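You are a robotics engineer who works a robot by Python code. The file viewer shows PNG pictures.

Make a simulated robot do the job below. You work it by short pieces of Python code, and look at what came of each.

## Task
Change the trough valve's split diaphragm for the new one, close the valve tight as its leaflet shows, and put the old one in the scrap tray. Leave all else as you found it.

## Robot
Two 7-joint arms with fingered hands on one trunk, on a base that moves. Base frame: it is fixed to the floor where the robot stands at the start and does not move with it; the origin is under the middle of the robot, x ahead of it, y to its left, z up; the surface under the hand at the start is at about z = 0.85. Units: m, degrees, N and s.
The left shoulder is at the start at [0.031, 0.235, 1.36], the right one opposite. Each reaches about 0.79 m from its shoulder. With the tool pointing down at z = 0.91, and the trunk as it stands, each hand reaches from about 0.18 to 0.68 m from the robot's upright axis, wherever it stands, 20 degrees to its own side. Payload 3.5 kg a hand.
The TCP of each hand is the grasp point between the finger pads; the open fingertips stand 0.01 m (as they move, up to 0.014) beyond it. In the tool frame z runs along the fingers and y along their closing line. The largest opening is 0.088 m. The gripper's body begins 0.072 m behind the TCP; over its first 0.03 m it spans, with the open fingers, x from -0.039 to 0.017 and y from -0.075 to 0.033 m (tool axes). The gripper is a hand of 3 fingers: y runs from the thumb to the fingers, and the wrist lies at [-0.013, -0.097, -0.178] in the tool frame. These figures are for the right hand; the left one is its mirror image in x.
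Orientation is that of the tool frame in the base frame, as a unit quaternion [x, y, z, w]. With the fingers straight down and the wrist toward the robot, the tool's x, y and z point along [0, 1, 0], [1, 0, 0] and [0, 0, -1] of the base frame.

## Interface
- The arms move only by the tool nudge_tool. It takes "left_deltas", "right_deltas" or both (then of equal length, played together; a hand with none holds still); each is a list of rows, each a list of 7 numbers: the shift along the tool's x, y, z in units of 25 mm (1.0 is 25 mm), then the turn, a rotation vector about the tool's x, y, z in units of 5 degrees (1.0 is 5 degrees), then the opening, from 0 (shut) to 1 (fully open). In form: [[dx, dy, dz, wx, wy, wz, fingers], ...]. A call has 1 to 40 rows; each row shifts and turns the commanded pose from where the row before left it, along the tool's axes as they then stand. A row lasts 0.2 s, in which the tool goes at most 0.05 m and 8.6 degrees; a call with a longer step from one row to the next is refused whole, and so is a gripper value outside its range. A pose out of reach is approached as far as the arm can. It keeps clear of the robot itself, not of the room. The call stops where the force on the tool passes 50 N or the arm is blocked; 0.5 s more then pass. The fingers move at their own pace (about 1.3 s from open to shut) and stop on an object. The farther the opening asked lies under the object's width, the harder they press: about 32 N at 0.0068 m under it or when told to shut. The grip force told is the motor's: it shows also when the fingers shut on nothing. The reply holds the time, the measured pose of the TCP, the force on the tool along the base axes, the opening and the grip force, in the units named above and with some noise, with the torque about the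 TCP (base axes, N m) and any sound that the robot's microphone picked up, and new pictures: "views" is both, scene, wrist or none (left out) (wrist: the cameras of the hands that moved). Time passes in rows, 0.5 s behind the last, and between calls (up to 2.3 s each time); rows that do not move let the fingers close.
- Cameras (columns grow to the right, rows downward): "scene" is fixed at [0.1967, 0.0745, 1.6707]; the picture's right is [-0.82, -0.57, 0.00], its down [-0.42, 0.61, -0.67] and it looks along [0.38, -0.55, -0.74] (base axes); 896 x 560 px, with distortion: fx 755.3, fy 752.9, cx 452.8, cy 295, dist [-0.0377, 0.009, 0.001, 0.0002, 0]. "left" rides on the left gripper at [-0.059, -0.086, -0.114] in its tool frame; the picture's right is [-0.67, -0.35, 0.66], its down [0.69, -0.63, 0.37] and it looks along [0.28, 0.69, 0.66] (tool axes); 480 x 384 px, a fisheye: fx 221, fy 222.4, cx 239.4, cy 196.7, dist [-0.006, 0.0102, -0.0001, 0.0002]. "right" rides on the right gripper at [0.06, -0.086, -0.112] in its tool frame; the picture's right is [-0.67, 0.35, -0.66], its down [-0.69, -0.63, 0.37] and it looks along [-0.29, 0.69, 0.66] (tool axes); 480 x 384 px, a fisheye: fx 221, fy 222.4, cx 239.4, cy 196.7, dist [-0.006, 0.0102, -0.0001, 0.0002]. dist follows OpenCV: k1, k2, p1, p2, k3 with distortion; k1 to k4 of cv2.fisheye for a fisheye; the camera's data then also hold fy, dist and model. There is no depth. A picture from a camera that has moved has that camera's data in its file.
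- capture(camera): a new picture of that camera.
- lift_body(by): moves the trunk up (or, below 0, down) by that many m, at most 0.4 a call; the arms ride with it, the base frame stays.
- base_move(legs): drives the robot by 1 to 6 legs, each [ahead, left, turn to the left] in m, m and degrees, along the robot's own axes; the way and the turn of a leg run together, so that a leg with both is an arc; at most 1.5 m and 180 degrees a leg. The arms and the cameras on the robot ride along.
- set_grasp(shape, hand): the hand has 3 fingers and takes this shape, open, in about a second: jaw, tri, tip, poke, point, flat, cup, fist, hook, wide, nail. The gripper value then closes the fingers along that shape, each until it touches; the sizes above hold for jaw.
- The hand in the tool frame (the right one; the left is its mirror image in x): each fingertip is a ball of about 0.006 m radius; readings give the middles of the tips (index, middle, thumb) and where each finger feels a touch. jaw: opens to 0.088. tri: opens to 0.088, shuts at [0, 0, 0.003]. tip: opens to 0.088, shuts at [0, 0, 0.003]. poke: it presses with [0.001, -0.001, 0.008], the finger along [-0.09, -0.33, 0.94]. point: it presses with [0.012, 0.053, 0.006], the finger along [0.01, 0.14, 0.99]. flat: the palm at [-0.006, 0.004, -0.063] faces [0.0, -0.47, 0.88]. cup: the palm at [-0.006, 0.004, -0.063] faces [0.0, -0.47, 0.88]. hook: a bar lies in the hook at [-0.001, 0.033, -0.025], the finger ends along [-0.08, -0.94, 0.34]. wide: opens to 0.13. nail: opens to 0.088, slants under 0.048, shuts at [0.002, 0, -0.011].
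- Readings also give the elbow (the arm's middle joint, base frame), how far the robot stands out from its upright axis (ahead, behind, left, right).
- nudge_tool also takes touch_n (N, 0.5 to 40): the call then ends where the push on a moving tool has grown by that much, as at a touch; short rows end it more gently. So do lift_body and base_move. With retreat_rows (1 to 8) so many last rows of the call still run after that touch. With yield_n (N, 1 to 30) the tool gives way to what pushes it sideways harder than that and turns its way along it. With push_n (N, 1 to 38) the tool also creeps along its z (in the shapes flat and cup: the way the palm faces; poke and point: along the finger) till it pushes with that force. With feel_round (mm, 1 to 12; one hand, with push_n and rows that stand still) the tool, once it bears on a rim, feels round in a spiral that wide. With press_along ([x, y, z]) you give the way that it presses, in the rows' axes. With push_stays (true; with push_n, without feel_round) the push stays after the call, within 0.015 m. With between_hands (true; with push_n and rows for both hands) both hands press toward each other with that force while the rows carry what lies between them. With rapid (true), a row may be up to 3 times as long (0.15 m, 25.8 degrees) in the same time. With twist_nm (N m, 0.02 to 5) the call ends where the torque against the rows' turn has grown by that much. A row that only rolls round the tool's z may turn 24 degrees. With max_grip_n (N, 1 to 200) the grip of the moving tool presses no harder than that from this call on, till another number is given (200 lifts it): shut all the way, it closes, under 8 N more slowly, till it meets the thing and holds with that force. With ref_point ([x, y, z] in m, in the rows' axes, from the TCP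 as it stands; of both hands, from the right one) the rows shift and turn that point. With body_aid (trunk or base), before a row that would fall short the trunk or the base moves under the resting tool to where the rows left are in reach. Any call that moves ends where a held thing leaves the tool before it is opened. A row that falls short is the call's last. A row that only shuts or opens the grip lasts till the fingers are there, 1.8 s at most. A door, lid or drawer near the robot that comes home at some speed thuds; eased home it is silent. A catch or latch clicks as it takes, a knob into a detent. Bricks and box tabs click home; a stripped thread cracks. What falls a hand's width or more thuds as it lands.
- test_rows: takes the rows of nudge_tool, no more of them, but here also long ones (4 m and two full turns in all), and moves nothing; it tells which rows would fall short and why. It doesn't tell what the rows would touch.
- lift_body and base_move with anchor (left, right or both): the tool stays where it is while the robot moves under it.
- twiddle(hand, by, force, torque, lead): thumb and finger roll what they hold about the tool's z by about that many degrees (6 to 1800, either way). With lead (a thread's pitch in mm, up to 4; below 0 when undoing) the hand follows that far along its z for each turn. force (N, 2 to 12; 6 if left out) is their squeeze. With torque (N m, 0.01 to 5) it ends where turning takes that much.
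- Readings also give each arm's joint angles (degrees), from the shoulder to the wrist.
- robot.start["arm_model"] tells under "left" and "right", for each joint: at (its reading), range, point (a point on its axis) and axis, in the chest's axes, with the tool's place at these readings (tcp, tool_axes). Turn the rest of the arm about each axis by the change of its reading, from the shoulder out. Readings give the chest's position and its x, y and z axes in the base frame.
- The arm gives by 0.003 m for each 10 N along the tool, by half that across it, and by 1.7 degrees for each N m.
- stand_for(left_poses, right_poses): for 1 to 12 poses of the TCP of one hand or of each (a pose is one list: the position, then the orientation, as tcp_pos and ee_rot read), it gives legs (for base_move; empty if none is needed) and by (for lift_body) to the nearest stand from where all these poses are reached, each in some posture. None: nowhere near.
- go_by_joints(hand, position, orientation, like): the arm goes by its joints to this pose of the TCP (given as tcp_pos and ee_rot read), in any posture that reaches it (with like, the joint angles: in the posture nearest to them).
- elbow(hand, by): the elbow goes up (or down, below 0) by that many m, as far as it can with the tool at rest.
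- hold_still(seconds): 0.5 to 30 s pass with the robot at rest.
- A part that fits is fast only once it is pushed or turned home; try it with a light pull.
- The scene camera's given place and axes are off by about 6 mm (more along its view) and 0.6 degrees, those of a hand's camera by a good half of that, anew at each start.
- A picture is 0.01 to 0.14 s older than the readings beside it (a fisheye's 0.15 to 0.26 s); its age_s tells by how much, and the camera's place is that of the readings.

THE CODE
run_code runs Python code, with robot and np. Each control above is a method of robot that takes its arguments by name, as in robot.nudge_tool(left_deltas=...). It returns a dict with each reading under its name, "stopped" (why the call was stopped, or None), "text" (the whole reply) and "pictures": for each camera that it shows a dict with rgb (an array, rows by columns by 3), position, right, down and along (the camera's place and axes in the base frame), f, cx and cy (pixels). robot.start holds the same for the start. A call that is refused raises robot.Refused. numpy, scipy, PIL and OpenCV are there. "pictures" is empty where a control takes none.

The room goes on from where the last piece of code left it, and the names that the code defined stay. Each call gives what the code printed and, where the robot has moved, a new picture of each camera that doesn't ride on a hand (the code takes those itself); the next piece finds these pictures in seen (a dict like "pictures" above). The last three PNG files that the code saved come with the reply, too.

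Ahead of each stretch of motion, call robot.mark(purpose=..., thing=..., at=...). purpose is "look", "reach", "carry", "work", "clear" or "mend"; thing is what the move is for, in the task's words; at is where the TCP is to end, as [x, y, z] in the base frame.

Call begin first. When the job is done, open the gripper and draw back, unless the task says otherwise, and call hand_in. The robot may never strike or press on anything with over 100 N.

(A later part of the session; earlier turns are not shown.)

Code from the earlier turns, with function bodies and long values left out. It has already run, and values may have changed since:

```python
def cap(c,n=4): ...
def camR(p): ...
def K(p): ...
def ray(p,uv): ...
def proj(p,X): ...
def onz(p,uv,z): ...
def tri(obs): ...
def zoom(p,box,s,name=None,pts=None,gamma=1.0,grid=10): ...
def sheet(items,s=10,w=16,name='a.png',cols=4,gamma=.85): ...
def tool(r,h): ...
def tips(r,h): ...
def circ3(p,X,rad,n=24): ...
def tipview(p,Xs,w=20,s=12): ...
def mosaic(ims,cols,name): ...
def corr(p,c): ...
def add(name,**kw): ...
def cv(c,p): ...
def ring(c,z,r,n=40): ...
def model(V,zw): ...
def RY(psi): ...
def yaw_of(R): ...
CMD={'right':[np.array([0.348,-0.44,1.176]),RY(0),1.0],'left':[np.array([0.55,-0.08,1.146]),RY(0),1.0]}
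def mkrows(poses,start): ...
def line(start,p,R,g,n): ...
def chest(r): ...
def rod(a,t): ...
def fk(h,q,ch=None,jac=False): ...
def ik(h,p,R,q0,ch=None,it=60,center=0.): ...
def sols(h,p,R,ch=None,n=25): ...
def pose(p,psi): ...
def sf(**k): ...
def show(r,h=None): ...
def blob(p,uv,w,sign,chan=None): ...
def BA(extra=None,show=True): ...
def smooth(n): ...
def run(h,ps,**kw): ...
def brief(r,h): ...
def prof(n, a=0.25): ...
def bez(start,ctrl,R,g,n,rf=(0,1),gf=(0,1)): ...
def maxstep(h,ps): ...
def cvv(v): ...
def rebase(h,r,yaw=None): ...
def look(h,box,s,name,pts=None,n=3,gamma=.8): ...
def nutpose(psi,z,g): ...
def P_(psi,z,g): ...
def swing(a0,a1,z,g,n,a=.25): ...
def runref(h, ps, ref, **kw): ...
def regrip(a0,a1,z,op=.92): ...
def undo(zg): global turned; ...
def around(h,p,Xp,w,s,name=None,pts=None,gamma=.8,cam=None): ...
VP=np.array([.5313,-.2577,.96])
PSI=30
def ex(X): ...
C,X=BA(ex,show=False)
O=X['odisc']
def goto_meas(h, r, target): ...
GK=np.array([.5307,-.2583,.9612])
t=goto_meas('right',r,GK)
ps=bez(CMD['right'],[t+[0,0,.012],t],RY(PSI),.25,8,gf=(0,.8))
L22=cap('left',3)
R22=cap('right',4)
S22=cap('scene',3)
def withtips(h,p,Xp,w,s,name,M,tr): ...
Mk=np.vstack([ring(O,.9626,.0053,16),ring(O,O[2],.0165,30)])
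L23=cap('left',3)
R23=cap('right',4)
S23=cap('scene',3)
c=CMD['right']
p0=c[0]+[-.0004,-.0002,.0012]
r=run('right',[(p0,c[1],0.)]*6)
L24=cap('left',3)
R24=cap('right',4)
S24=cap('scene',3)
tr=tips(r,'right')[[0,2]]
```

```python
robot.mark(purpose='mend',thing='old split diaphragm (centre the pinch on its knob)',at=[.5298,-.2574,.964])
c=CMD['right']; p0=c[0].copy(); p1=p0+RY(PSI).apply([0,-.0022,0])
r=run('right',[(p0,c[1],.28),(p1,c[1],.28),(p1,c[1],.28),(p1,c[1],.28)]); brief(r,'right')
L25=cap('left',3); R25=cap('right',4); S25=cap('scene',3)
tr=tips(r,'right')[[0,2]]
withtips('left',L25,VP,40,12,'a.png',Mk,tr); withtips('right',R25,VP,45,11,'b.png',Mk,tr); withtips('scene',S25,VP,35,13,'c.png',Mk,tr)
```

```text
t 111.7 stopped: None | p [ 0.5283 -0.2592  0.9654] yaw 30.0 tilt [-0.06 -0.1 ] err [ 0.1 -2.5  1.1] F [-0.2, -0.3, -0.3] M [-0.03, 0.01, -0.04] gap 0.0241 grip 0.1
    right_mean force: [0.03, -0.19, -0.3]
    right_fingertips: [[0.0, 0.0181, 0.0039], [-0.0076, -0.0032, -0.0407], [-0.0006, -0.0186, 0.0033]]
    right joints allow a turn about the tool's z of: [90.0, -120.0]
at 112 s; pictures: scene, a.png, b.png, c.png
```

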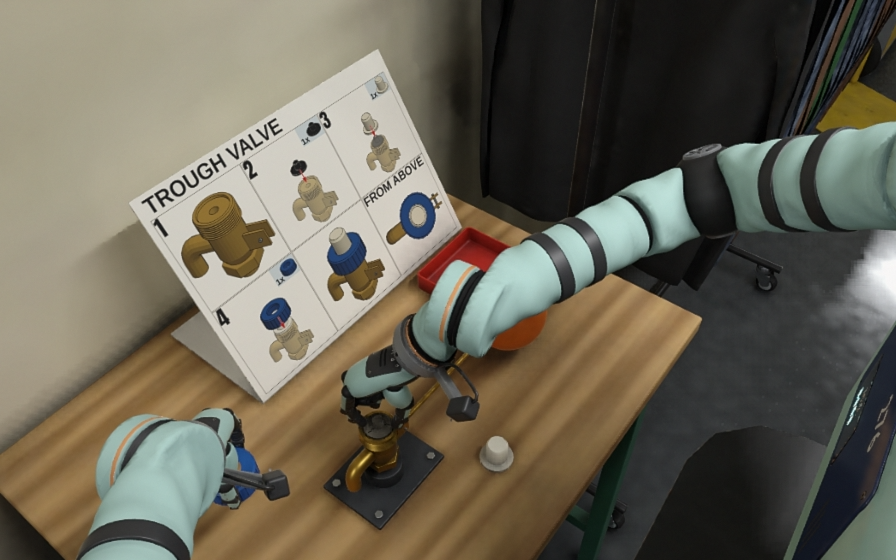

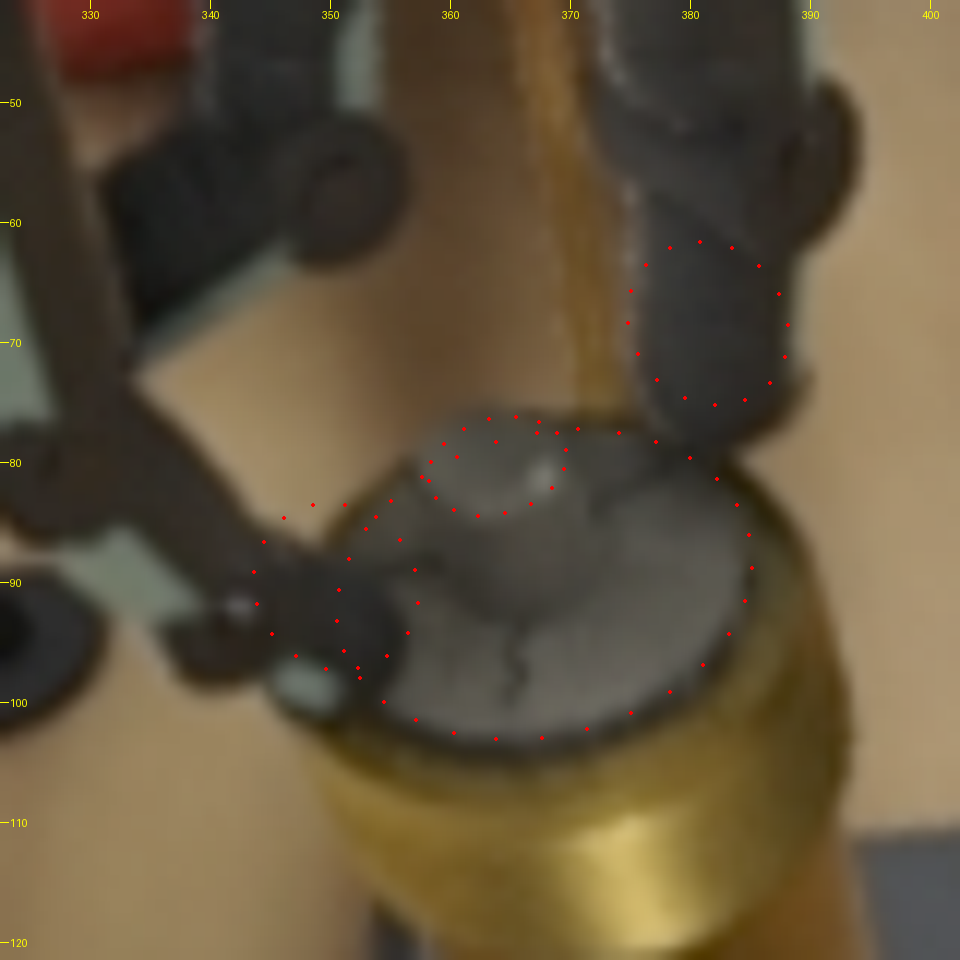

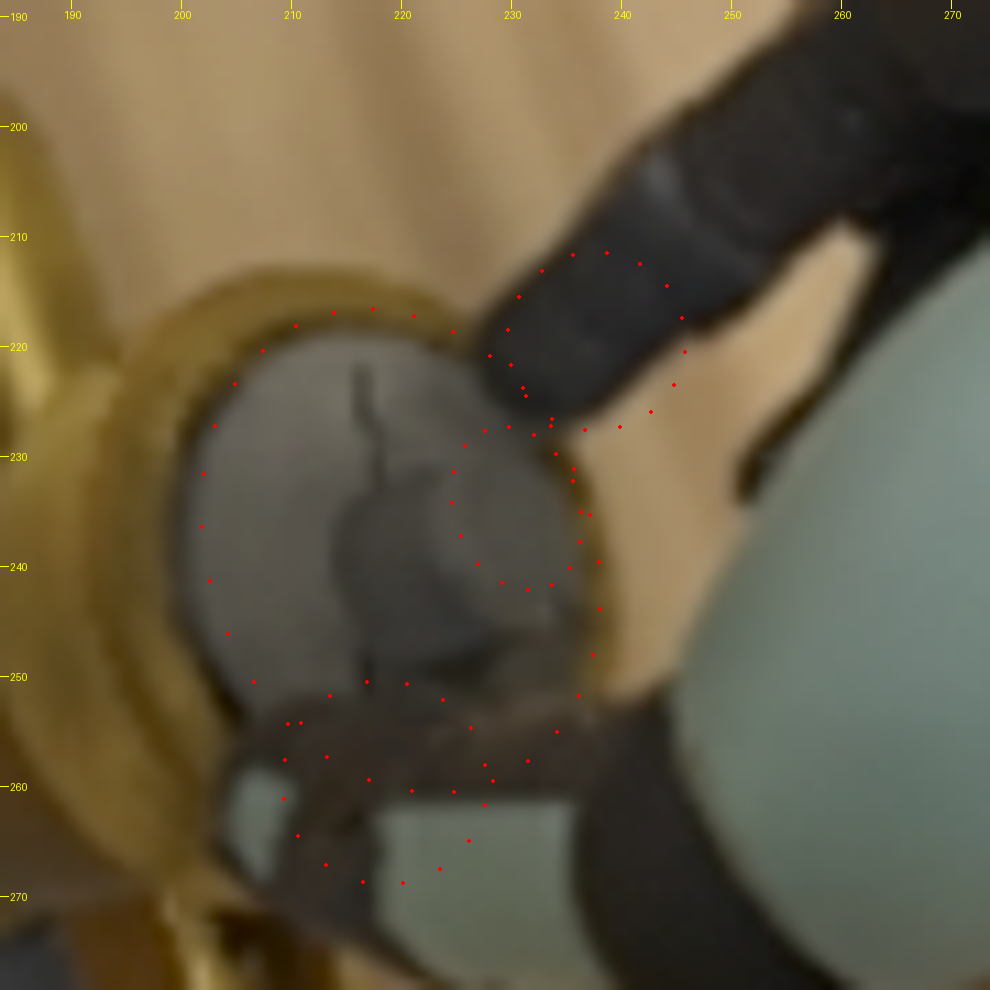

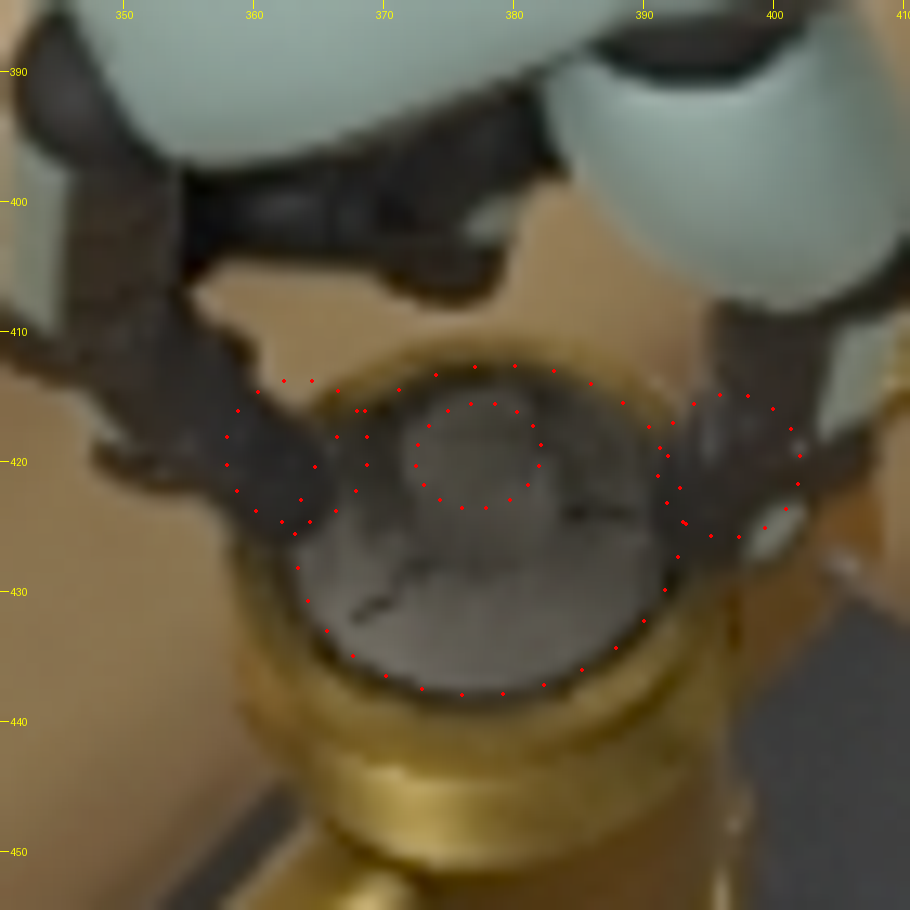

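```python
c=CMD['right']; p1=c[0]+RY(PSI).apply([0,.0008,0])
r=run('right',[(p1,c[1],.2)]+[(p1,c[1],0.)]*5); brief(r,'right')
L26=cap('left',3); R26=cap('right',4); S26=cap('scene',3)
tr=tips(r,'right')[[0,2]]
withtips('left',L26,VP,40,12,'a.png',Mk,tr); withtips('right',R26,VP,45,11,'b.png',Mk,tr); withtips('scene',S26,VP,35,13,'c.png',Mk,tr)
```

```text
t 113.9 stopped: None | p [ 0.5303 -0.2582  0.964 ] yaw 30.0 tilt [-0.06 -0.1 ] err [ 1.4 -1.9 -0.3] F [-0.5, -1.5, 0.8] M [0.01, -0.02, -0.03] gap 0.0084 grip 9.8
    right_mean force: [0.2, 0.01, 1.63]
    right_fingertips: [[0.0023, 0.0098, 0.0022], [-0.0068, -0.003, -0.0454], [0.0006, -0.0088, 0.0024]]
    right_touch: [[0.0018, 0.0068, 0.0038], -, [0.0011, -0.0044, 0.0023]]
    right joints allow a turn about the tool's z of: [90.0, -120.0]
at 114 s; pictures: scene, a.png, b.png, c.png
```

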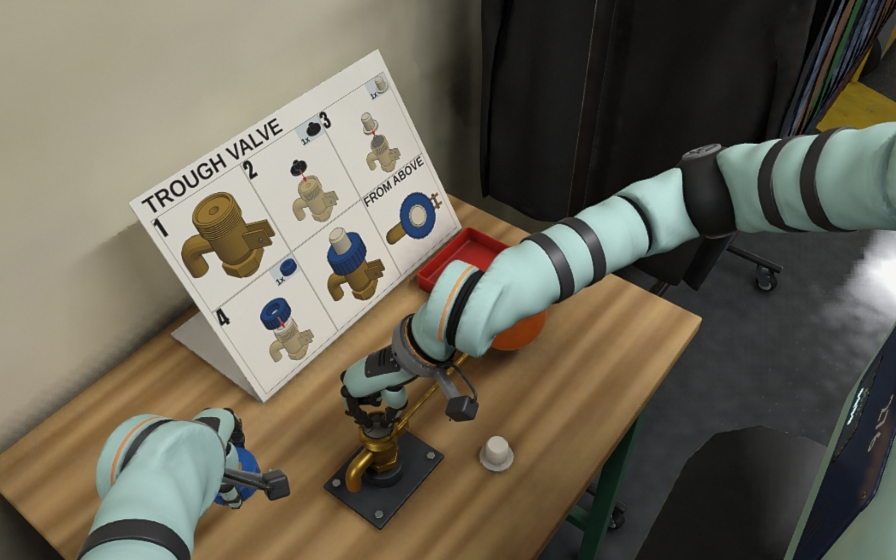

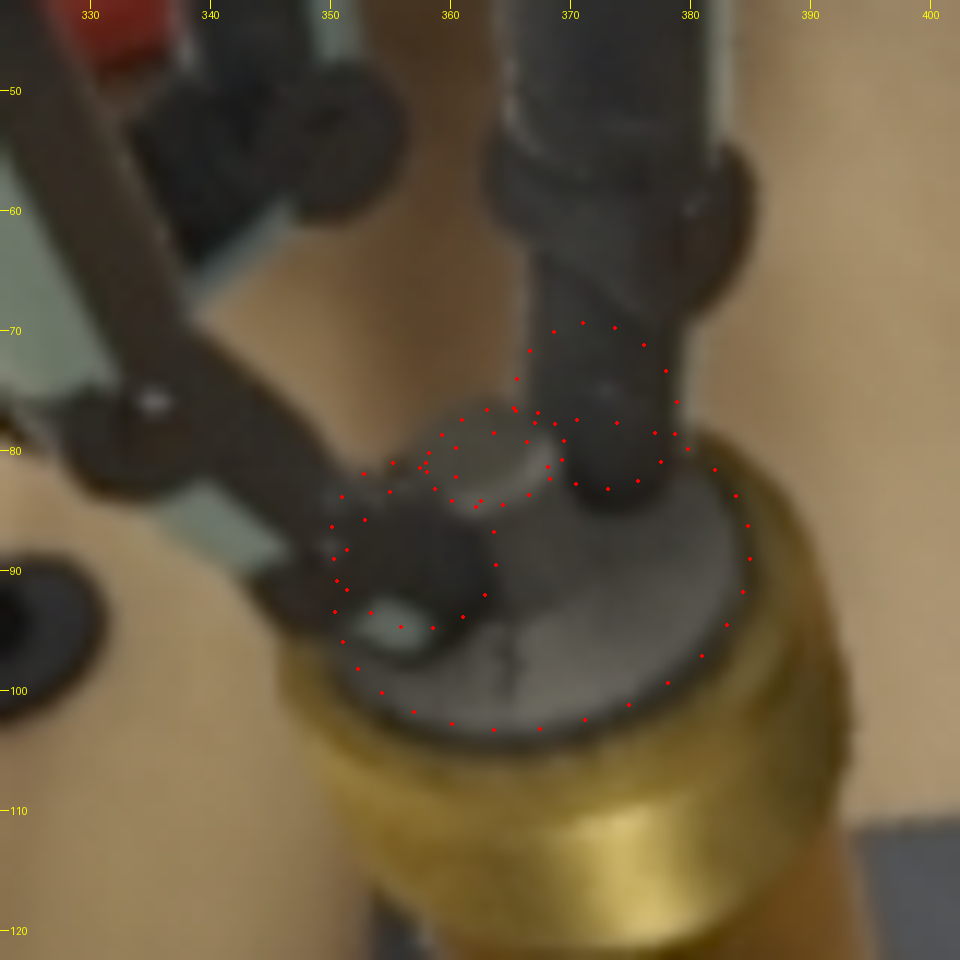

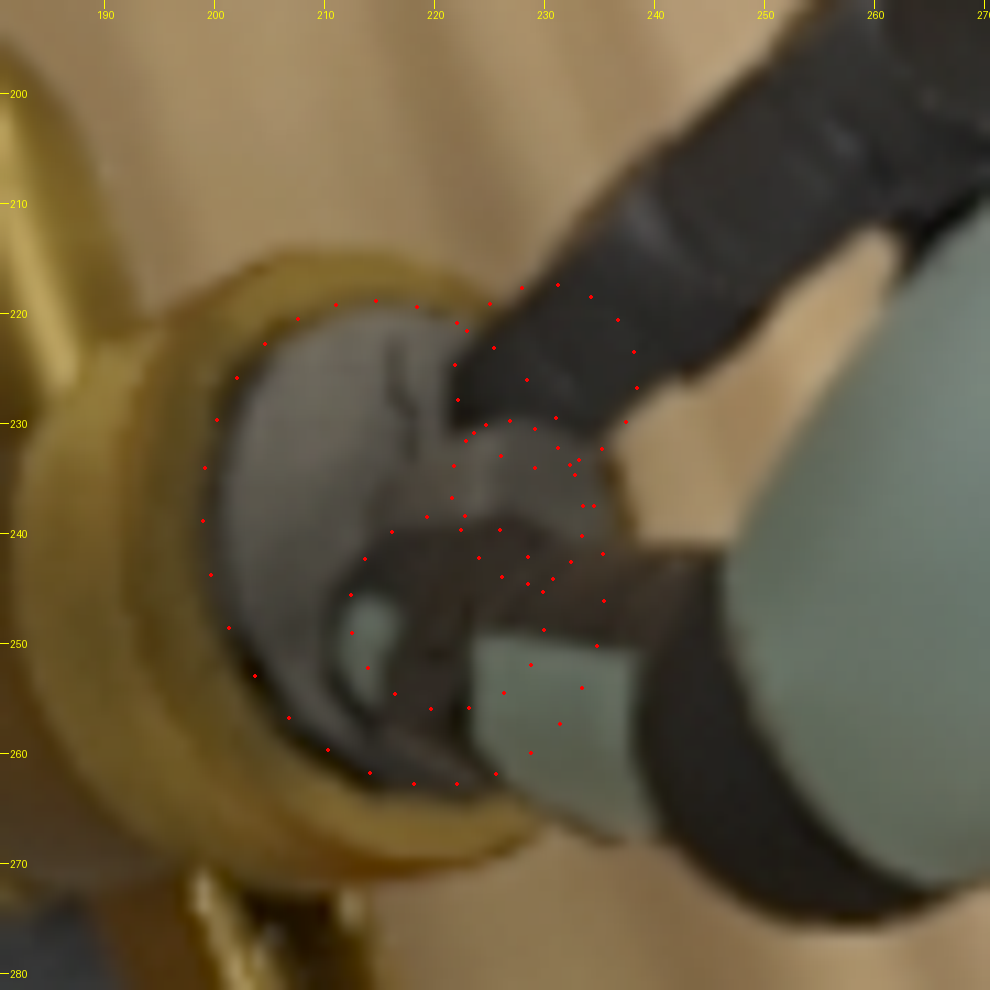

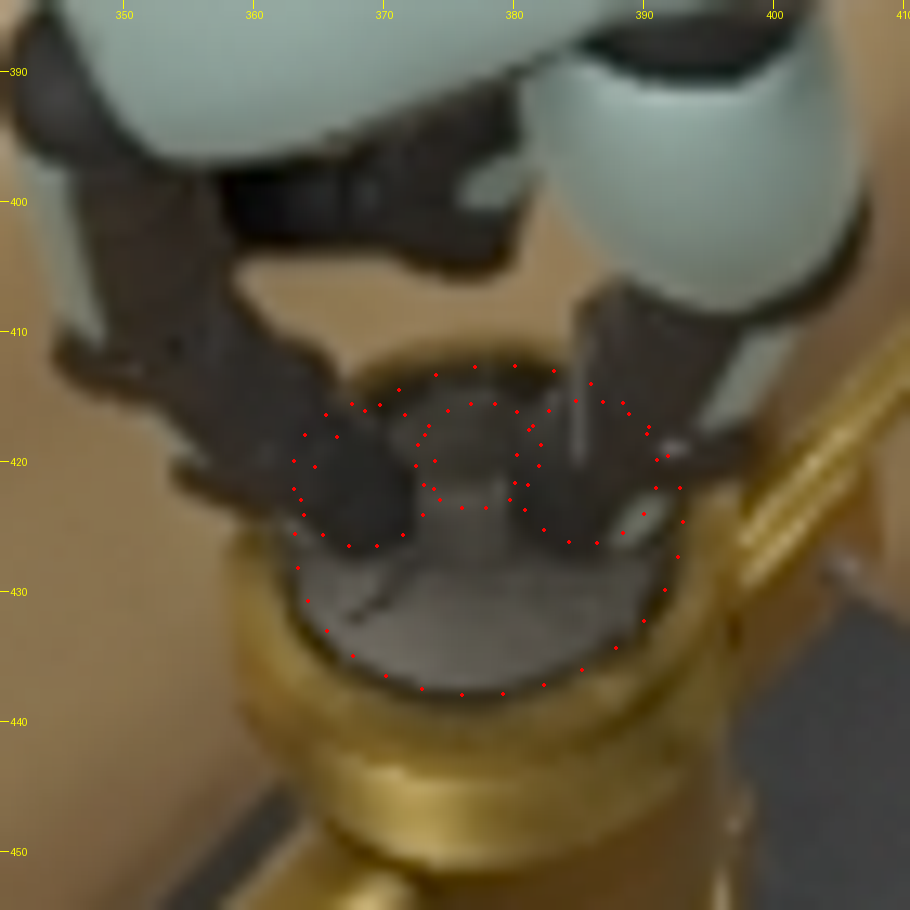

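```python
SEAT=dict(cmd=CMD['right'][0].copy(),meas=tool(r,'right'),pic=R26)
TR=np.array([.625,-.598,.868])
robot.mark(purpose='carry',thing='old split diaphragm, to the scrap tray',at=list(map(float,TR)))
c=CMD['right']; p0=c[0].copy()
r=run('right',[(p0+[0,0,d],c[1],0) for d in (.002,.005,.009,.014,.019,.024)],touch_n=8); brief(r,'right')
L27=cap('left',3); R27=cap('right',4); S27=cap('scene',3)
around('left',L27,VP+[0,0,.01],45,11,'a.png'); around('right',R27,VP+[0,0,.01],50,10,'b.png')
ps=bez(CMD['right'],[[.56,-.33,1.04],[.625,-.598,1.06],TR+[0,0,.012]],RY(32),0,18); print(maxstep('right',ps)); print(np.array([q[0] for q in ps]))
print(robot.test_rows(right_deltas=mkrows(ps+[(TR-[0,0,.005],RY(32),0)],CMD['right']))['text'])
def clear(ps,c=X['ball'],rad=.052):
    sph=[((0,0,0),.015),((.06,-.086,-.112),.024),((0,-.05,-.07),.026),((-.012,-.07,-.143),.046),((0,.04,-.05),.02)]
    return np.array([[np.linalg.norm(p+R.apply(o)-c)-rad-s for o,s in sph] for p,R,g in ps]).min(0)
print(clear(ps+[(TR,RY(32),0)]))
```

```text
t 115.6 stopped: None | p [ 0.5298 -0.2585  0.9878] yaw 30.0 tilt [-0.06 -0.1 ] err [ 0.9 -2.2 -0.5] F [-0.3, -0.1, -0.7] M [-0.03, 0.02, 0.03] gap 0.0084 grip 10.0
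    right_fingertips: [[0.0023, 0.0098, 0.0022], [-0.0074, -0.0017, -0.0485], [0.0004, -0.009, 0.0012]]
    right_touch: [[0.0014, 0.0069, 0.0032], -, [0.0007, -0.0048, 0.0037]]
    right joints allow a turn about the tool's z of: [90.0, -130.0]
(np.float64(30.26131791047134), np.float64(0.13778322106553081))
[[ 0.5312 -0.2619  0.9919]
 [ 0.5355 -0.2733  0.9981]
 [ 0.5417 -0.2913  1.0056]
 [ 0.5496 -0.3162  1.0132]
 [ 0.5582 -0.3446  1.0192]
 [ 0.5665 -0.3734  1.0228]
 [ 0.5746 -0.4026  1.0243]
 [ 0.5825 -0.4318  1.0235]
 [ 0.5902 -0.4608  1.0201]
 [ 0.5977 -0.4894  1.0137]
 [ 0.6048 -0.5171  1.0037]
 [ 0.6113 -0.5429  0.9894]
 [ 0.617  -0.5654  0.9701]
 [ 0.6213 -0.5827  0.9458]
 [ 0.6237 -0.5928  0.9207]
 [ 0.6247 -0.5967  0.9007]
 [ 0.625  -0.5979  0.887 ]
 [ 0.625  -0.598   0.88  ]]
every row is in reach
right fingertips at the last pose, as now bent (base frame): [[0.632, -0.593, 0.86], [0.626, -0.607, 0.912], [0.616, -0.604, 0.861]]
[0.0595 0.0297 0.0548 0.0771 0.0844]
at 116 s; pictures: scene, a.png, b.png
```

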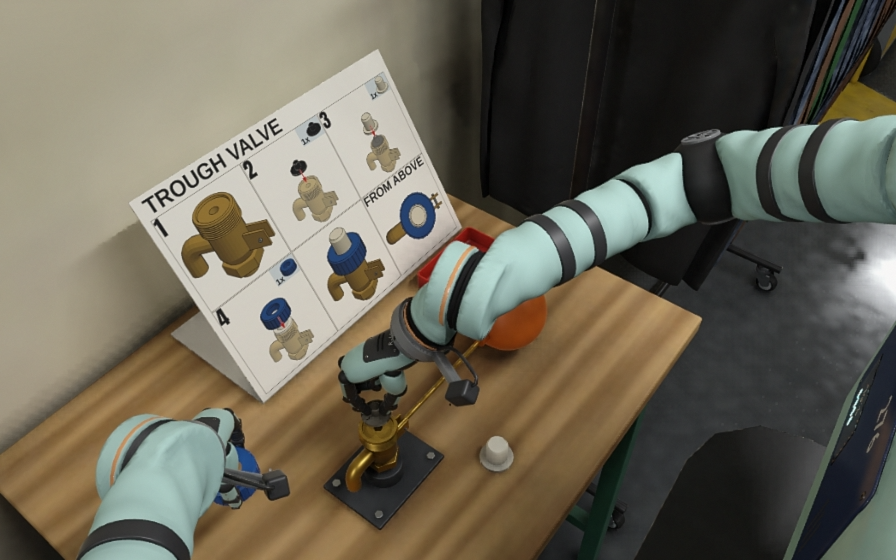

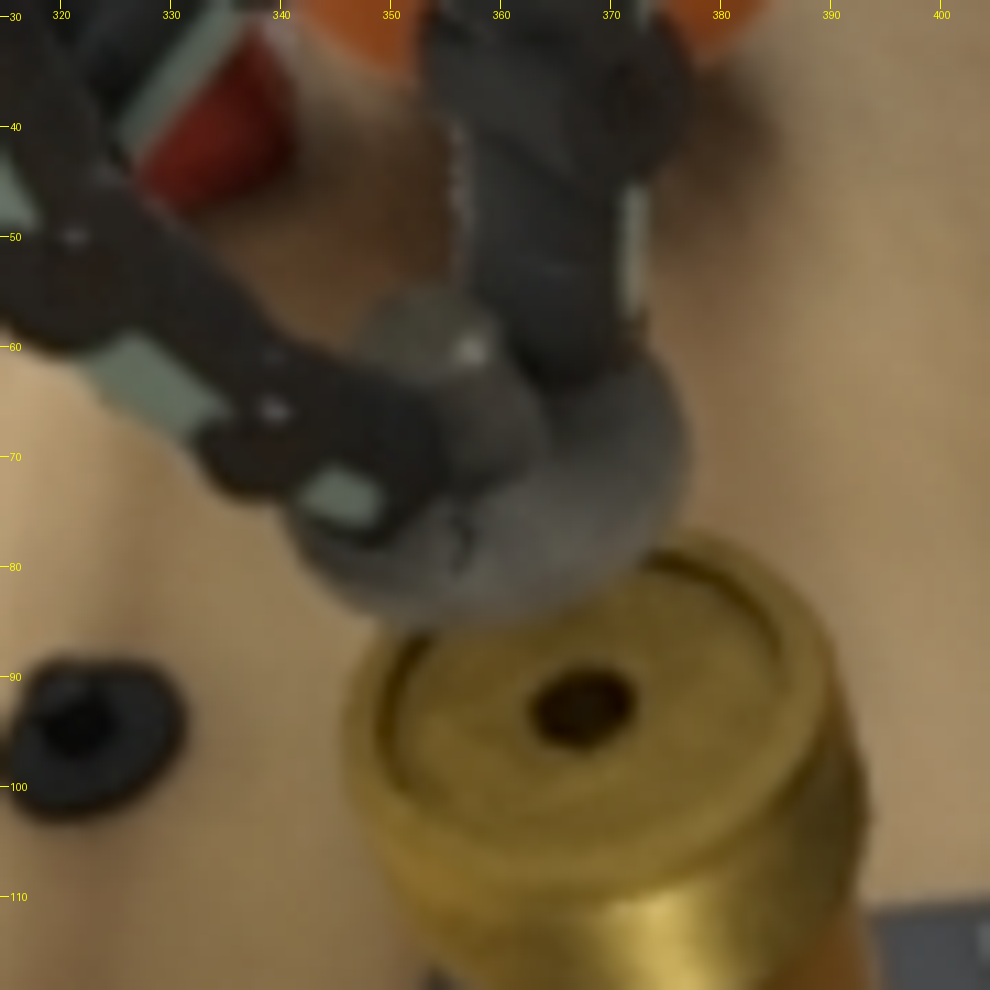

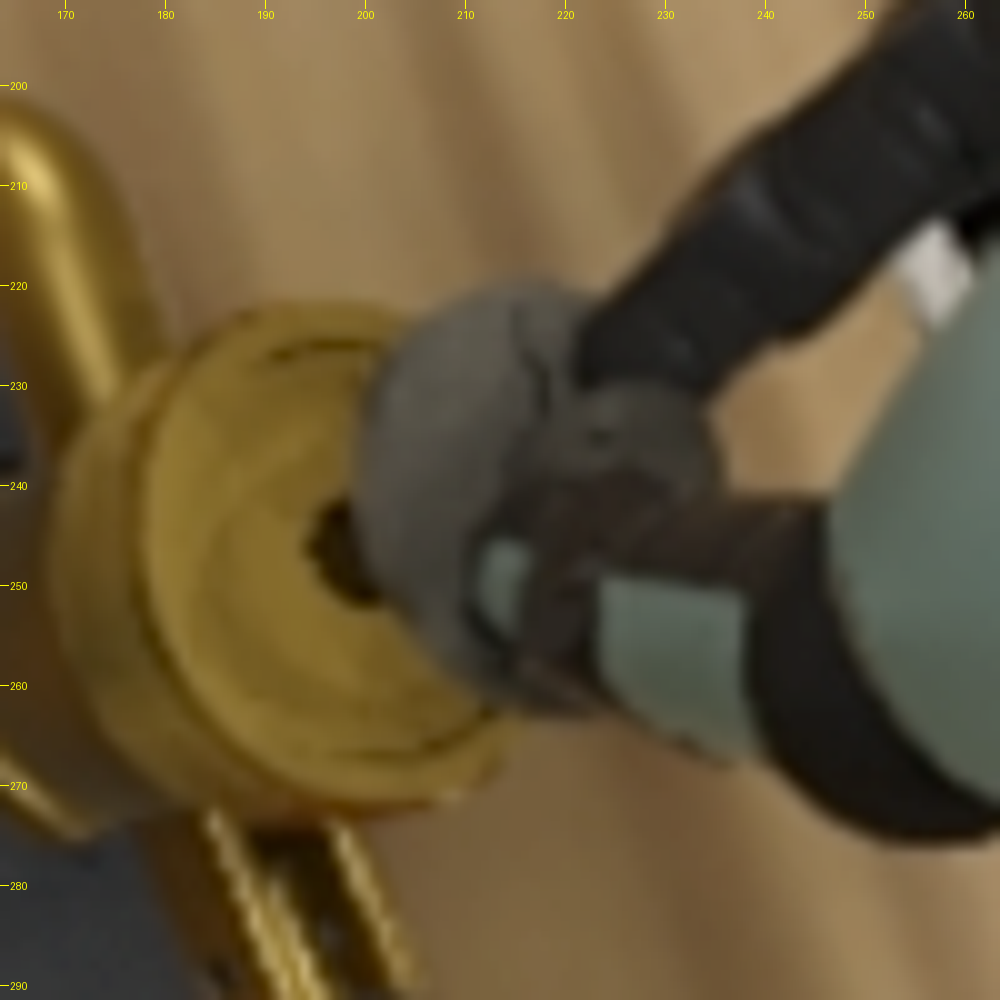

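```python
r=run('right',ps); brief(r,'right')
if not r['stopped']:
    p0=CMD['right'][0].copy()
    r=run('right',[(p0-[0,0,.003*k],RY(32),0) for k in range(1,9)],touch_n=2.); brief(r,'right')
R28=look('right',(120,120,330,330),5,'b.png'); L28=cap('left',4); S28=cap('scene',4)
around('left',L28,VP,35,14,'a.png'); around('scene',S28,VP,30,15,'c.png')
```

```text
t 120.2 stopped: None | p [ 0.6247 -0.6006  0.8796] yaw 31.8 tilt [ 0.04 -0.16] err [-0.3 -2.6 -0.4] F [-0.2, 1.3, 0.0] M [0.02, 0.0, -0.01] gap 0.0073 grip 9.7
    right_fingertips: [[0.0023, 0.0098, 0.0022], [-0.0074, -0.0017, -0.0485], [0.0016, -0.009, 0.0031]]
    right_touch: [[0.0013, 0.0079, 0.0032], -, [0.0008, -0.005, 0.0027]]
    right joints allow a turn about the tool's z of: [10.0, -10.0]
t 121.9 stopped: stopped in row 6 (right hand): the force on the tool changed by as much as was asked; the commanded pose now lies on the row's line, as far along as the tool got | p [ 0.6242 -0.6001  0.8686] yaw 31.8 tilt [ 0.04 -0.16] err [-0.8 -2.1 12.6] F [-0.5, 0.1, 2.0] M [0.03, -0.02, 0.01] gap 0.0064 grip 6.0
    right_fingertips: [[0.0006, 0.0098, 0.0028], [-0.0071, -0.0023, -0.0481], [0.0017, -0.0088, 0.0033]]
    right_touch: [[0.0012, 0.0072, 0.0032], -, [0.0006, -0.0054, 0.0032]]
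    right joints allow a turn about the tool's z of: [10.0, -10.0]
    stopped in row 6 (right hand): the force on the tool changed by as much as was asked; the commanded pose now lies on the row's line, as far along as the tool got
at 122 s; pictures: scene, b.png, a.png, c.png
```

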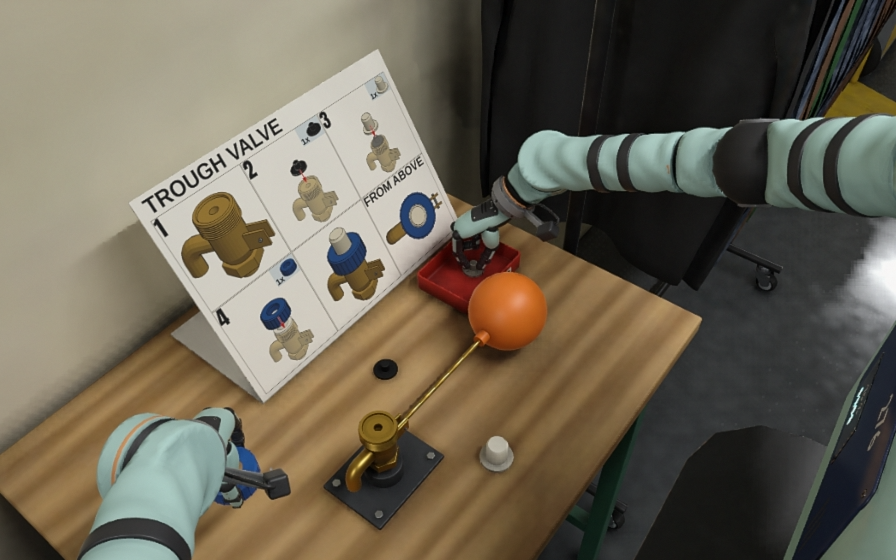

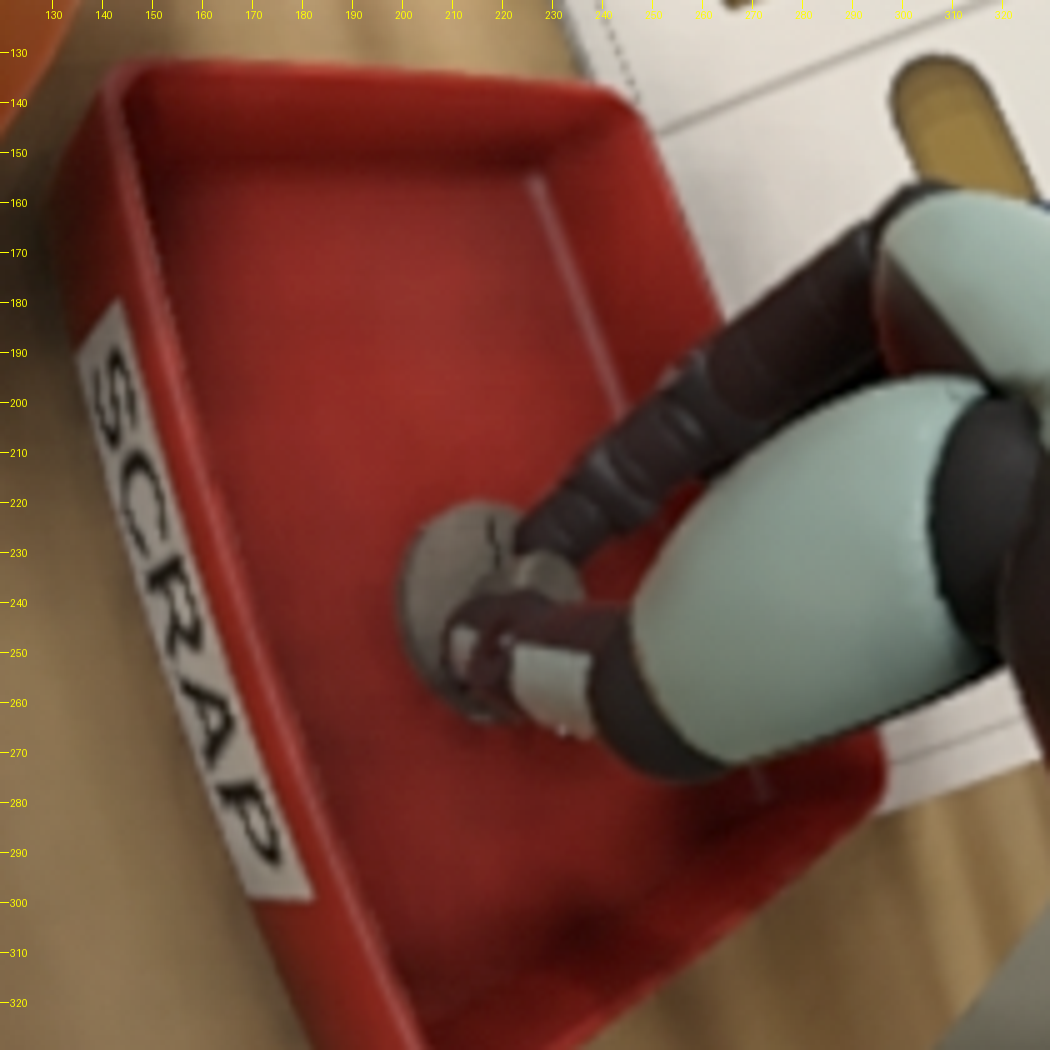

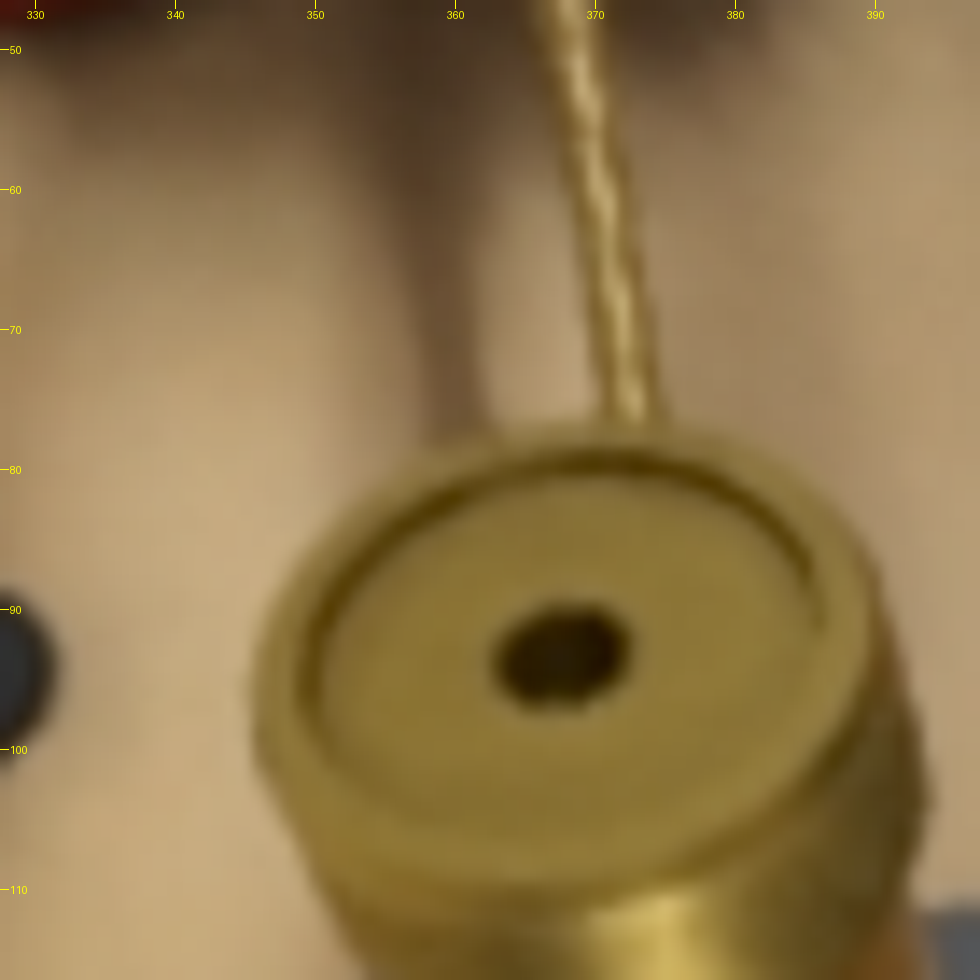

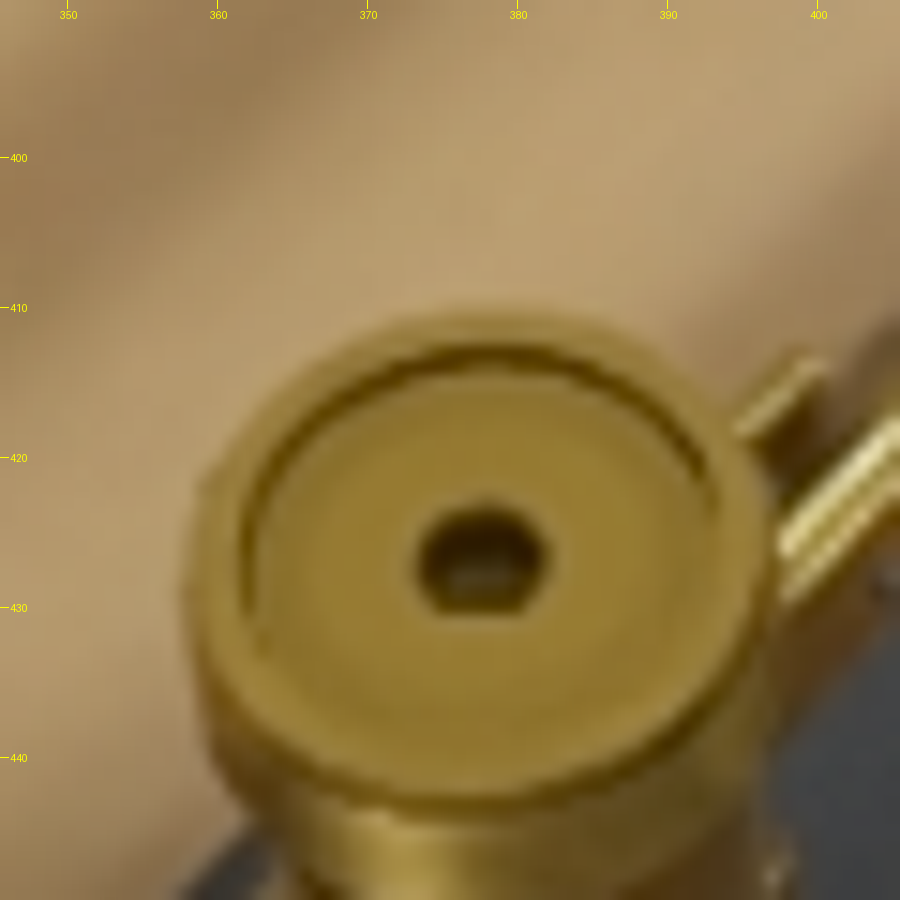

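```python
CMD['right'][0][2]=.8686; c=CMD['right']; p0=c[0].copy()
robot.mark(purpose='clear',thing='old split diaphragm in the scrap tray',at=list(map(float,p0+[0,0,.03])))
r=run('right',[(p0,c[1],.3),(p0+[0,0,.006],c[1],.3),(p0+[0,0,.02],c[1],.3)]); brief(r,'right')
D=X['disc'].copy(); BIAS=np.array([.0008,-.002,0])
GD=np.array([D[0],D[1],.8625])-RY(PSI).apply([.001,0,0])
robot.mark(purpose='reach',thing='new diaphragm',at=list(map(float,GD)))
ps=bez(CMD['right'],[[.627,-.598,.99],[GD[0],GD[1]-.01,.99],GD-BIAS+[0,0,.022]],RY(PSI),.3,15); print(maxstep('right',ps),clear(ps))
assert clear(ps).min()>.02
r=run('right',ps+[ps[-1]]); brief(r,'right')
L29=cap('left',3); R29=cap('right',4); S29=cap('scene',3)
Md=np.vstack([ring(D,.8613,.0053,16),ring(D,.8503,.0165,30)])
tr=tips(r,'right')[[0,2]]; DP=D+[0,0,.015]
withtips('left',L29,DP,30,15,'a.png',Md,tr); withtips('right',R29,DP,50,10,'b.png',Md,tr); withtips('scene',S29,DP,35,13,'c.png',Md,tr)
```

```text
t 123.7 stopped: None | p [ 0.625  -0.5997  0.8884] yaw 31.8 tilt [ 0.04 -0.16] err [ 0.  -1.7 -0.2] F [-0.1, -0.1, -0.1] M [0.02, -0.01, 0.0] gap 0.0263 grip 0.1
    right_fingertips: [[0.0005, 0.0186, 0.0032], [-0.0069, -0.0024, -0.0396], [-0.0003, -0.0198, 0.0032]]
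    right joints allow a turn about the tool's z of: [10.0, -10.0]
(np.float64(24.413479474175755), np.float64(0.16501650165016937)) [0.0538 0.0486 0.0548 0.0567 0.0879]
t 127.2 stopped: None | p [ 0.6256 -0.3817  0.8828] yaw 29.7 tilt [ 0.1  -0.06] err [ 1.5 -2.2 -1.7] F [-0.6, 0.4, -0.4] M [0.01, 0.01, 0.02] gap 0.0263 grip 0.0
    right_fingertips: [[0.0005, 0.0186, 0.0032], [-0.0069, -0.0024, -0.0396], [-0.0003, -0.0198, 0.0032]]
    right joints allow a turn about the tool's z of: [100.0, -10.0]
at 127 s; pictures: scene, a.png, b.png, c.png
```

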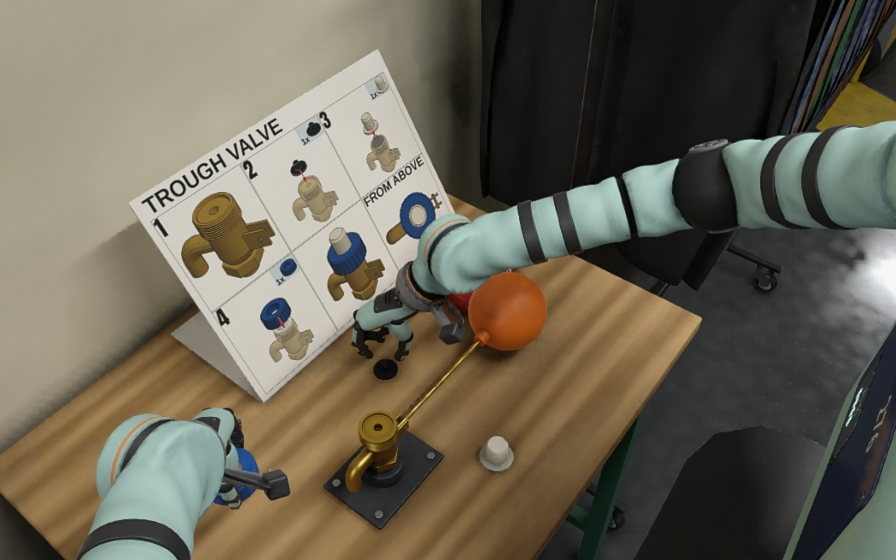

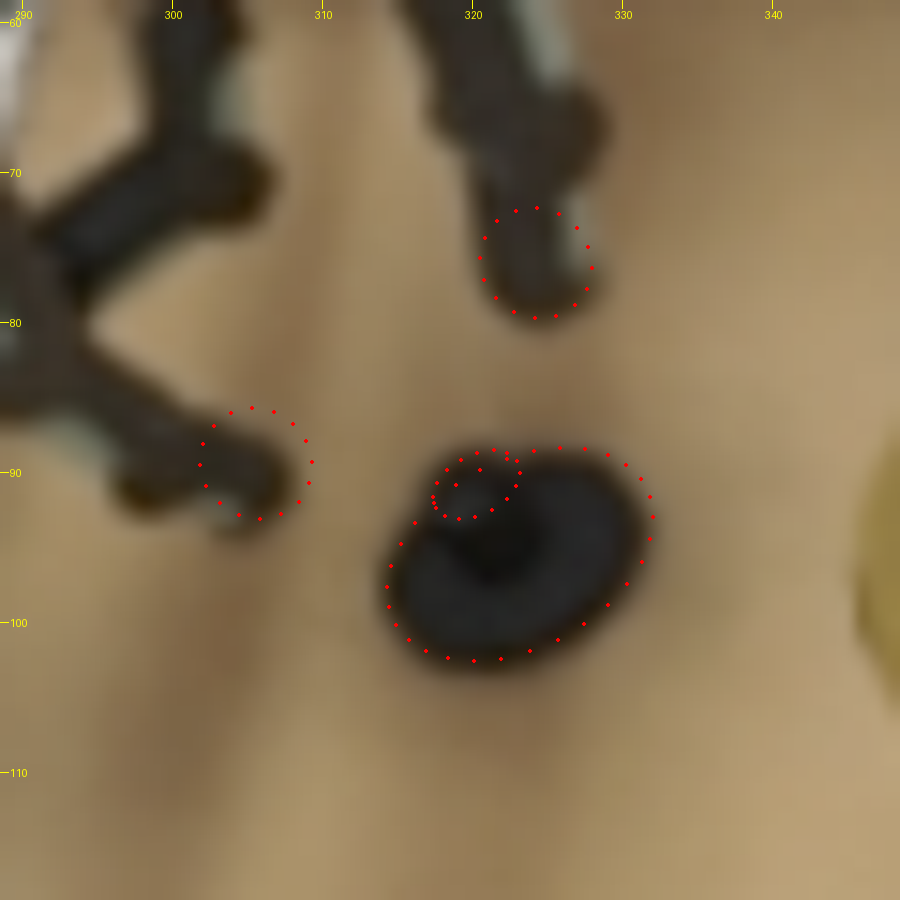

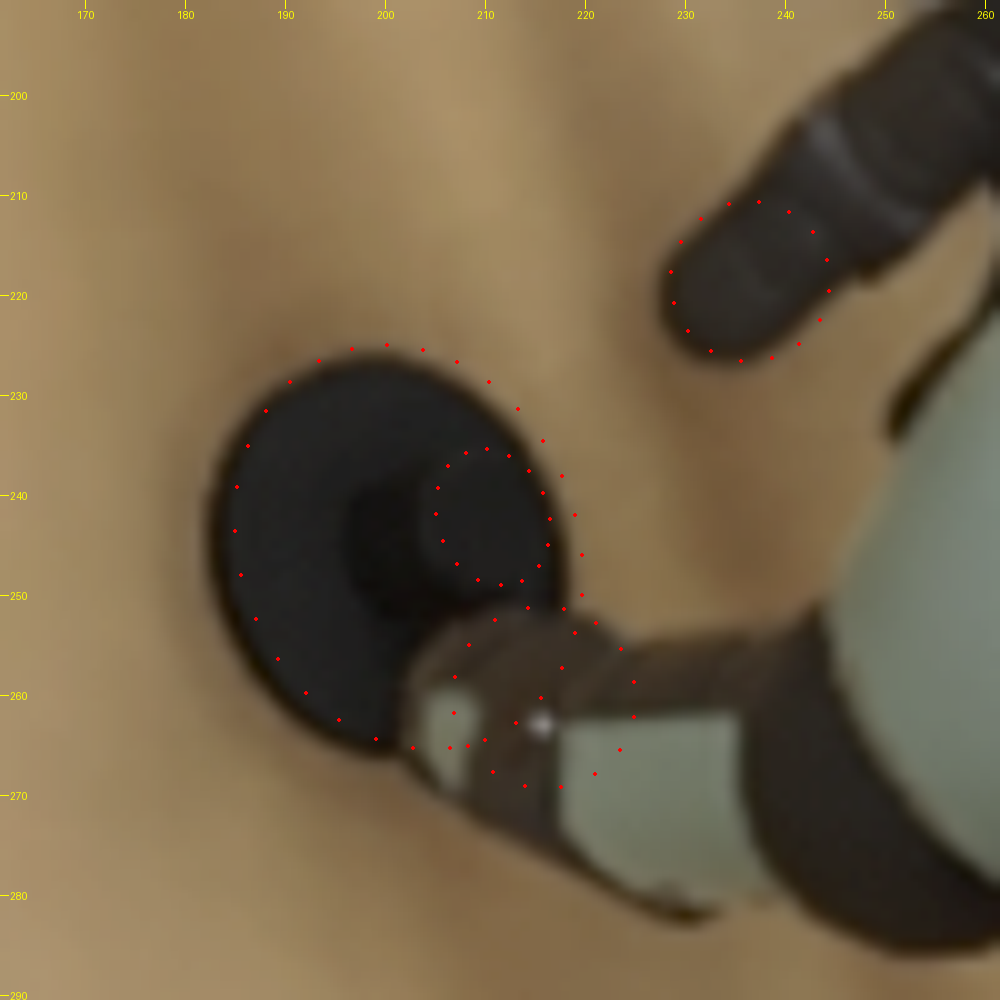

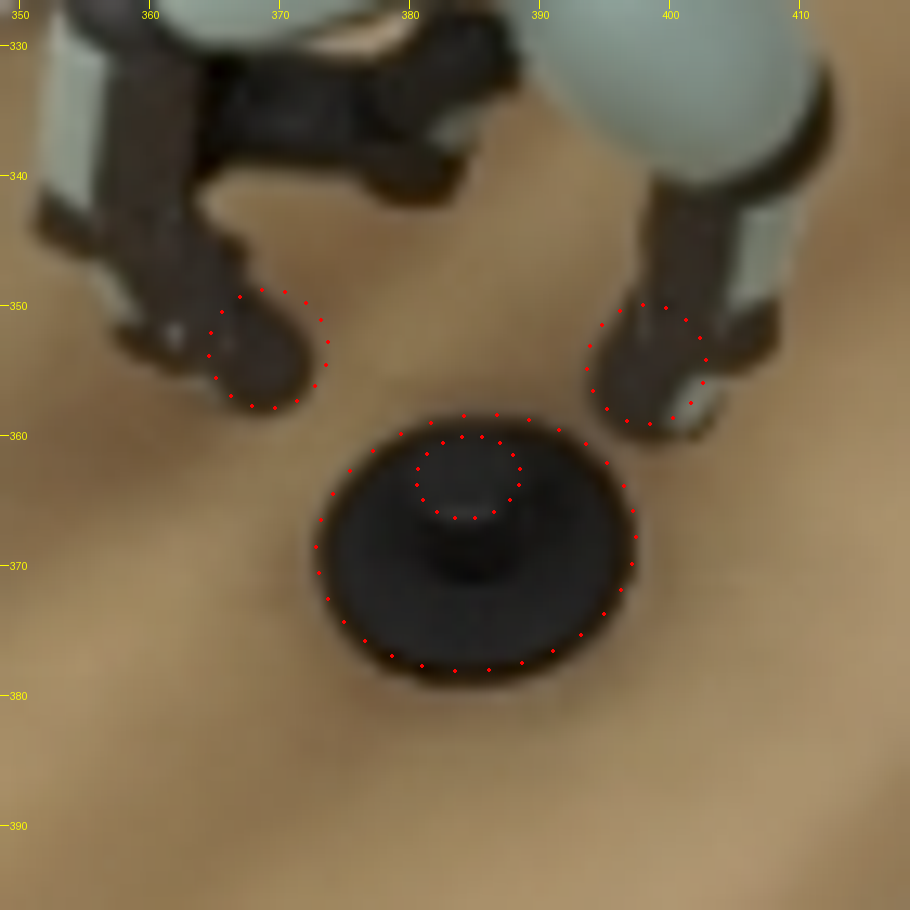

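```python
c=CMD['right']; t=c[0]+[-.0009,0,0]; t[2]=.8632
ps=bez(c,[t],RY(PSI),.27,5)
r=run('right',ps+[ps[-1]]); brief(r,'right')
L30=cap('left',3); R30=cap('right',4); S30=cap('scene',3)
tr=tips(r,'right')[[0,2]]; DP=D+[0,0,.008]
withtips('left',L30,DP,25,18,'a.png',Md,tr); withtips('scene',S30,DP,30,15,'c.png',Md,tr)
mosaic([zoom(p,(190,205,255,275),11,gamma=.55) for p in (R25,R30)],2,'b.png')
```

```text
t 129.3 stopped: None | p [ 0.6242 -0.3809  0.8614] yaw 29.7 tilt [ 0.1  -0.06] err [ 1.  -1.4 -1.8] F [0.3, 1.3, 1.7] M [0.0, -0.02, -0.02] gap 0.0238 grip 0.0
    right_fingertips: [[0.0004, 0.0177, 0.0029], [-0.0069, -0.0024, -0.0396], [-0.0005, -0.019, 0.0026]]
    right_touch: [[0.0, 0.0157, 0.0084], -, [0.0005, -0.0164, 0.0082]]
    right joints allow a turn about the tool's z of: [90.0, 0.0]
at 129 s; pictures: scene, a.png, c.png, b.png
```

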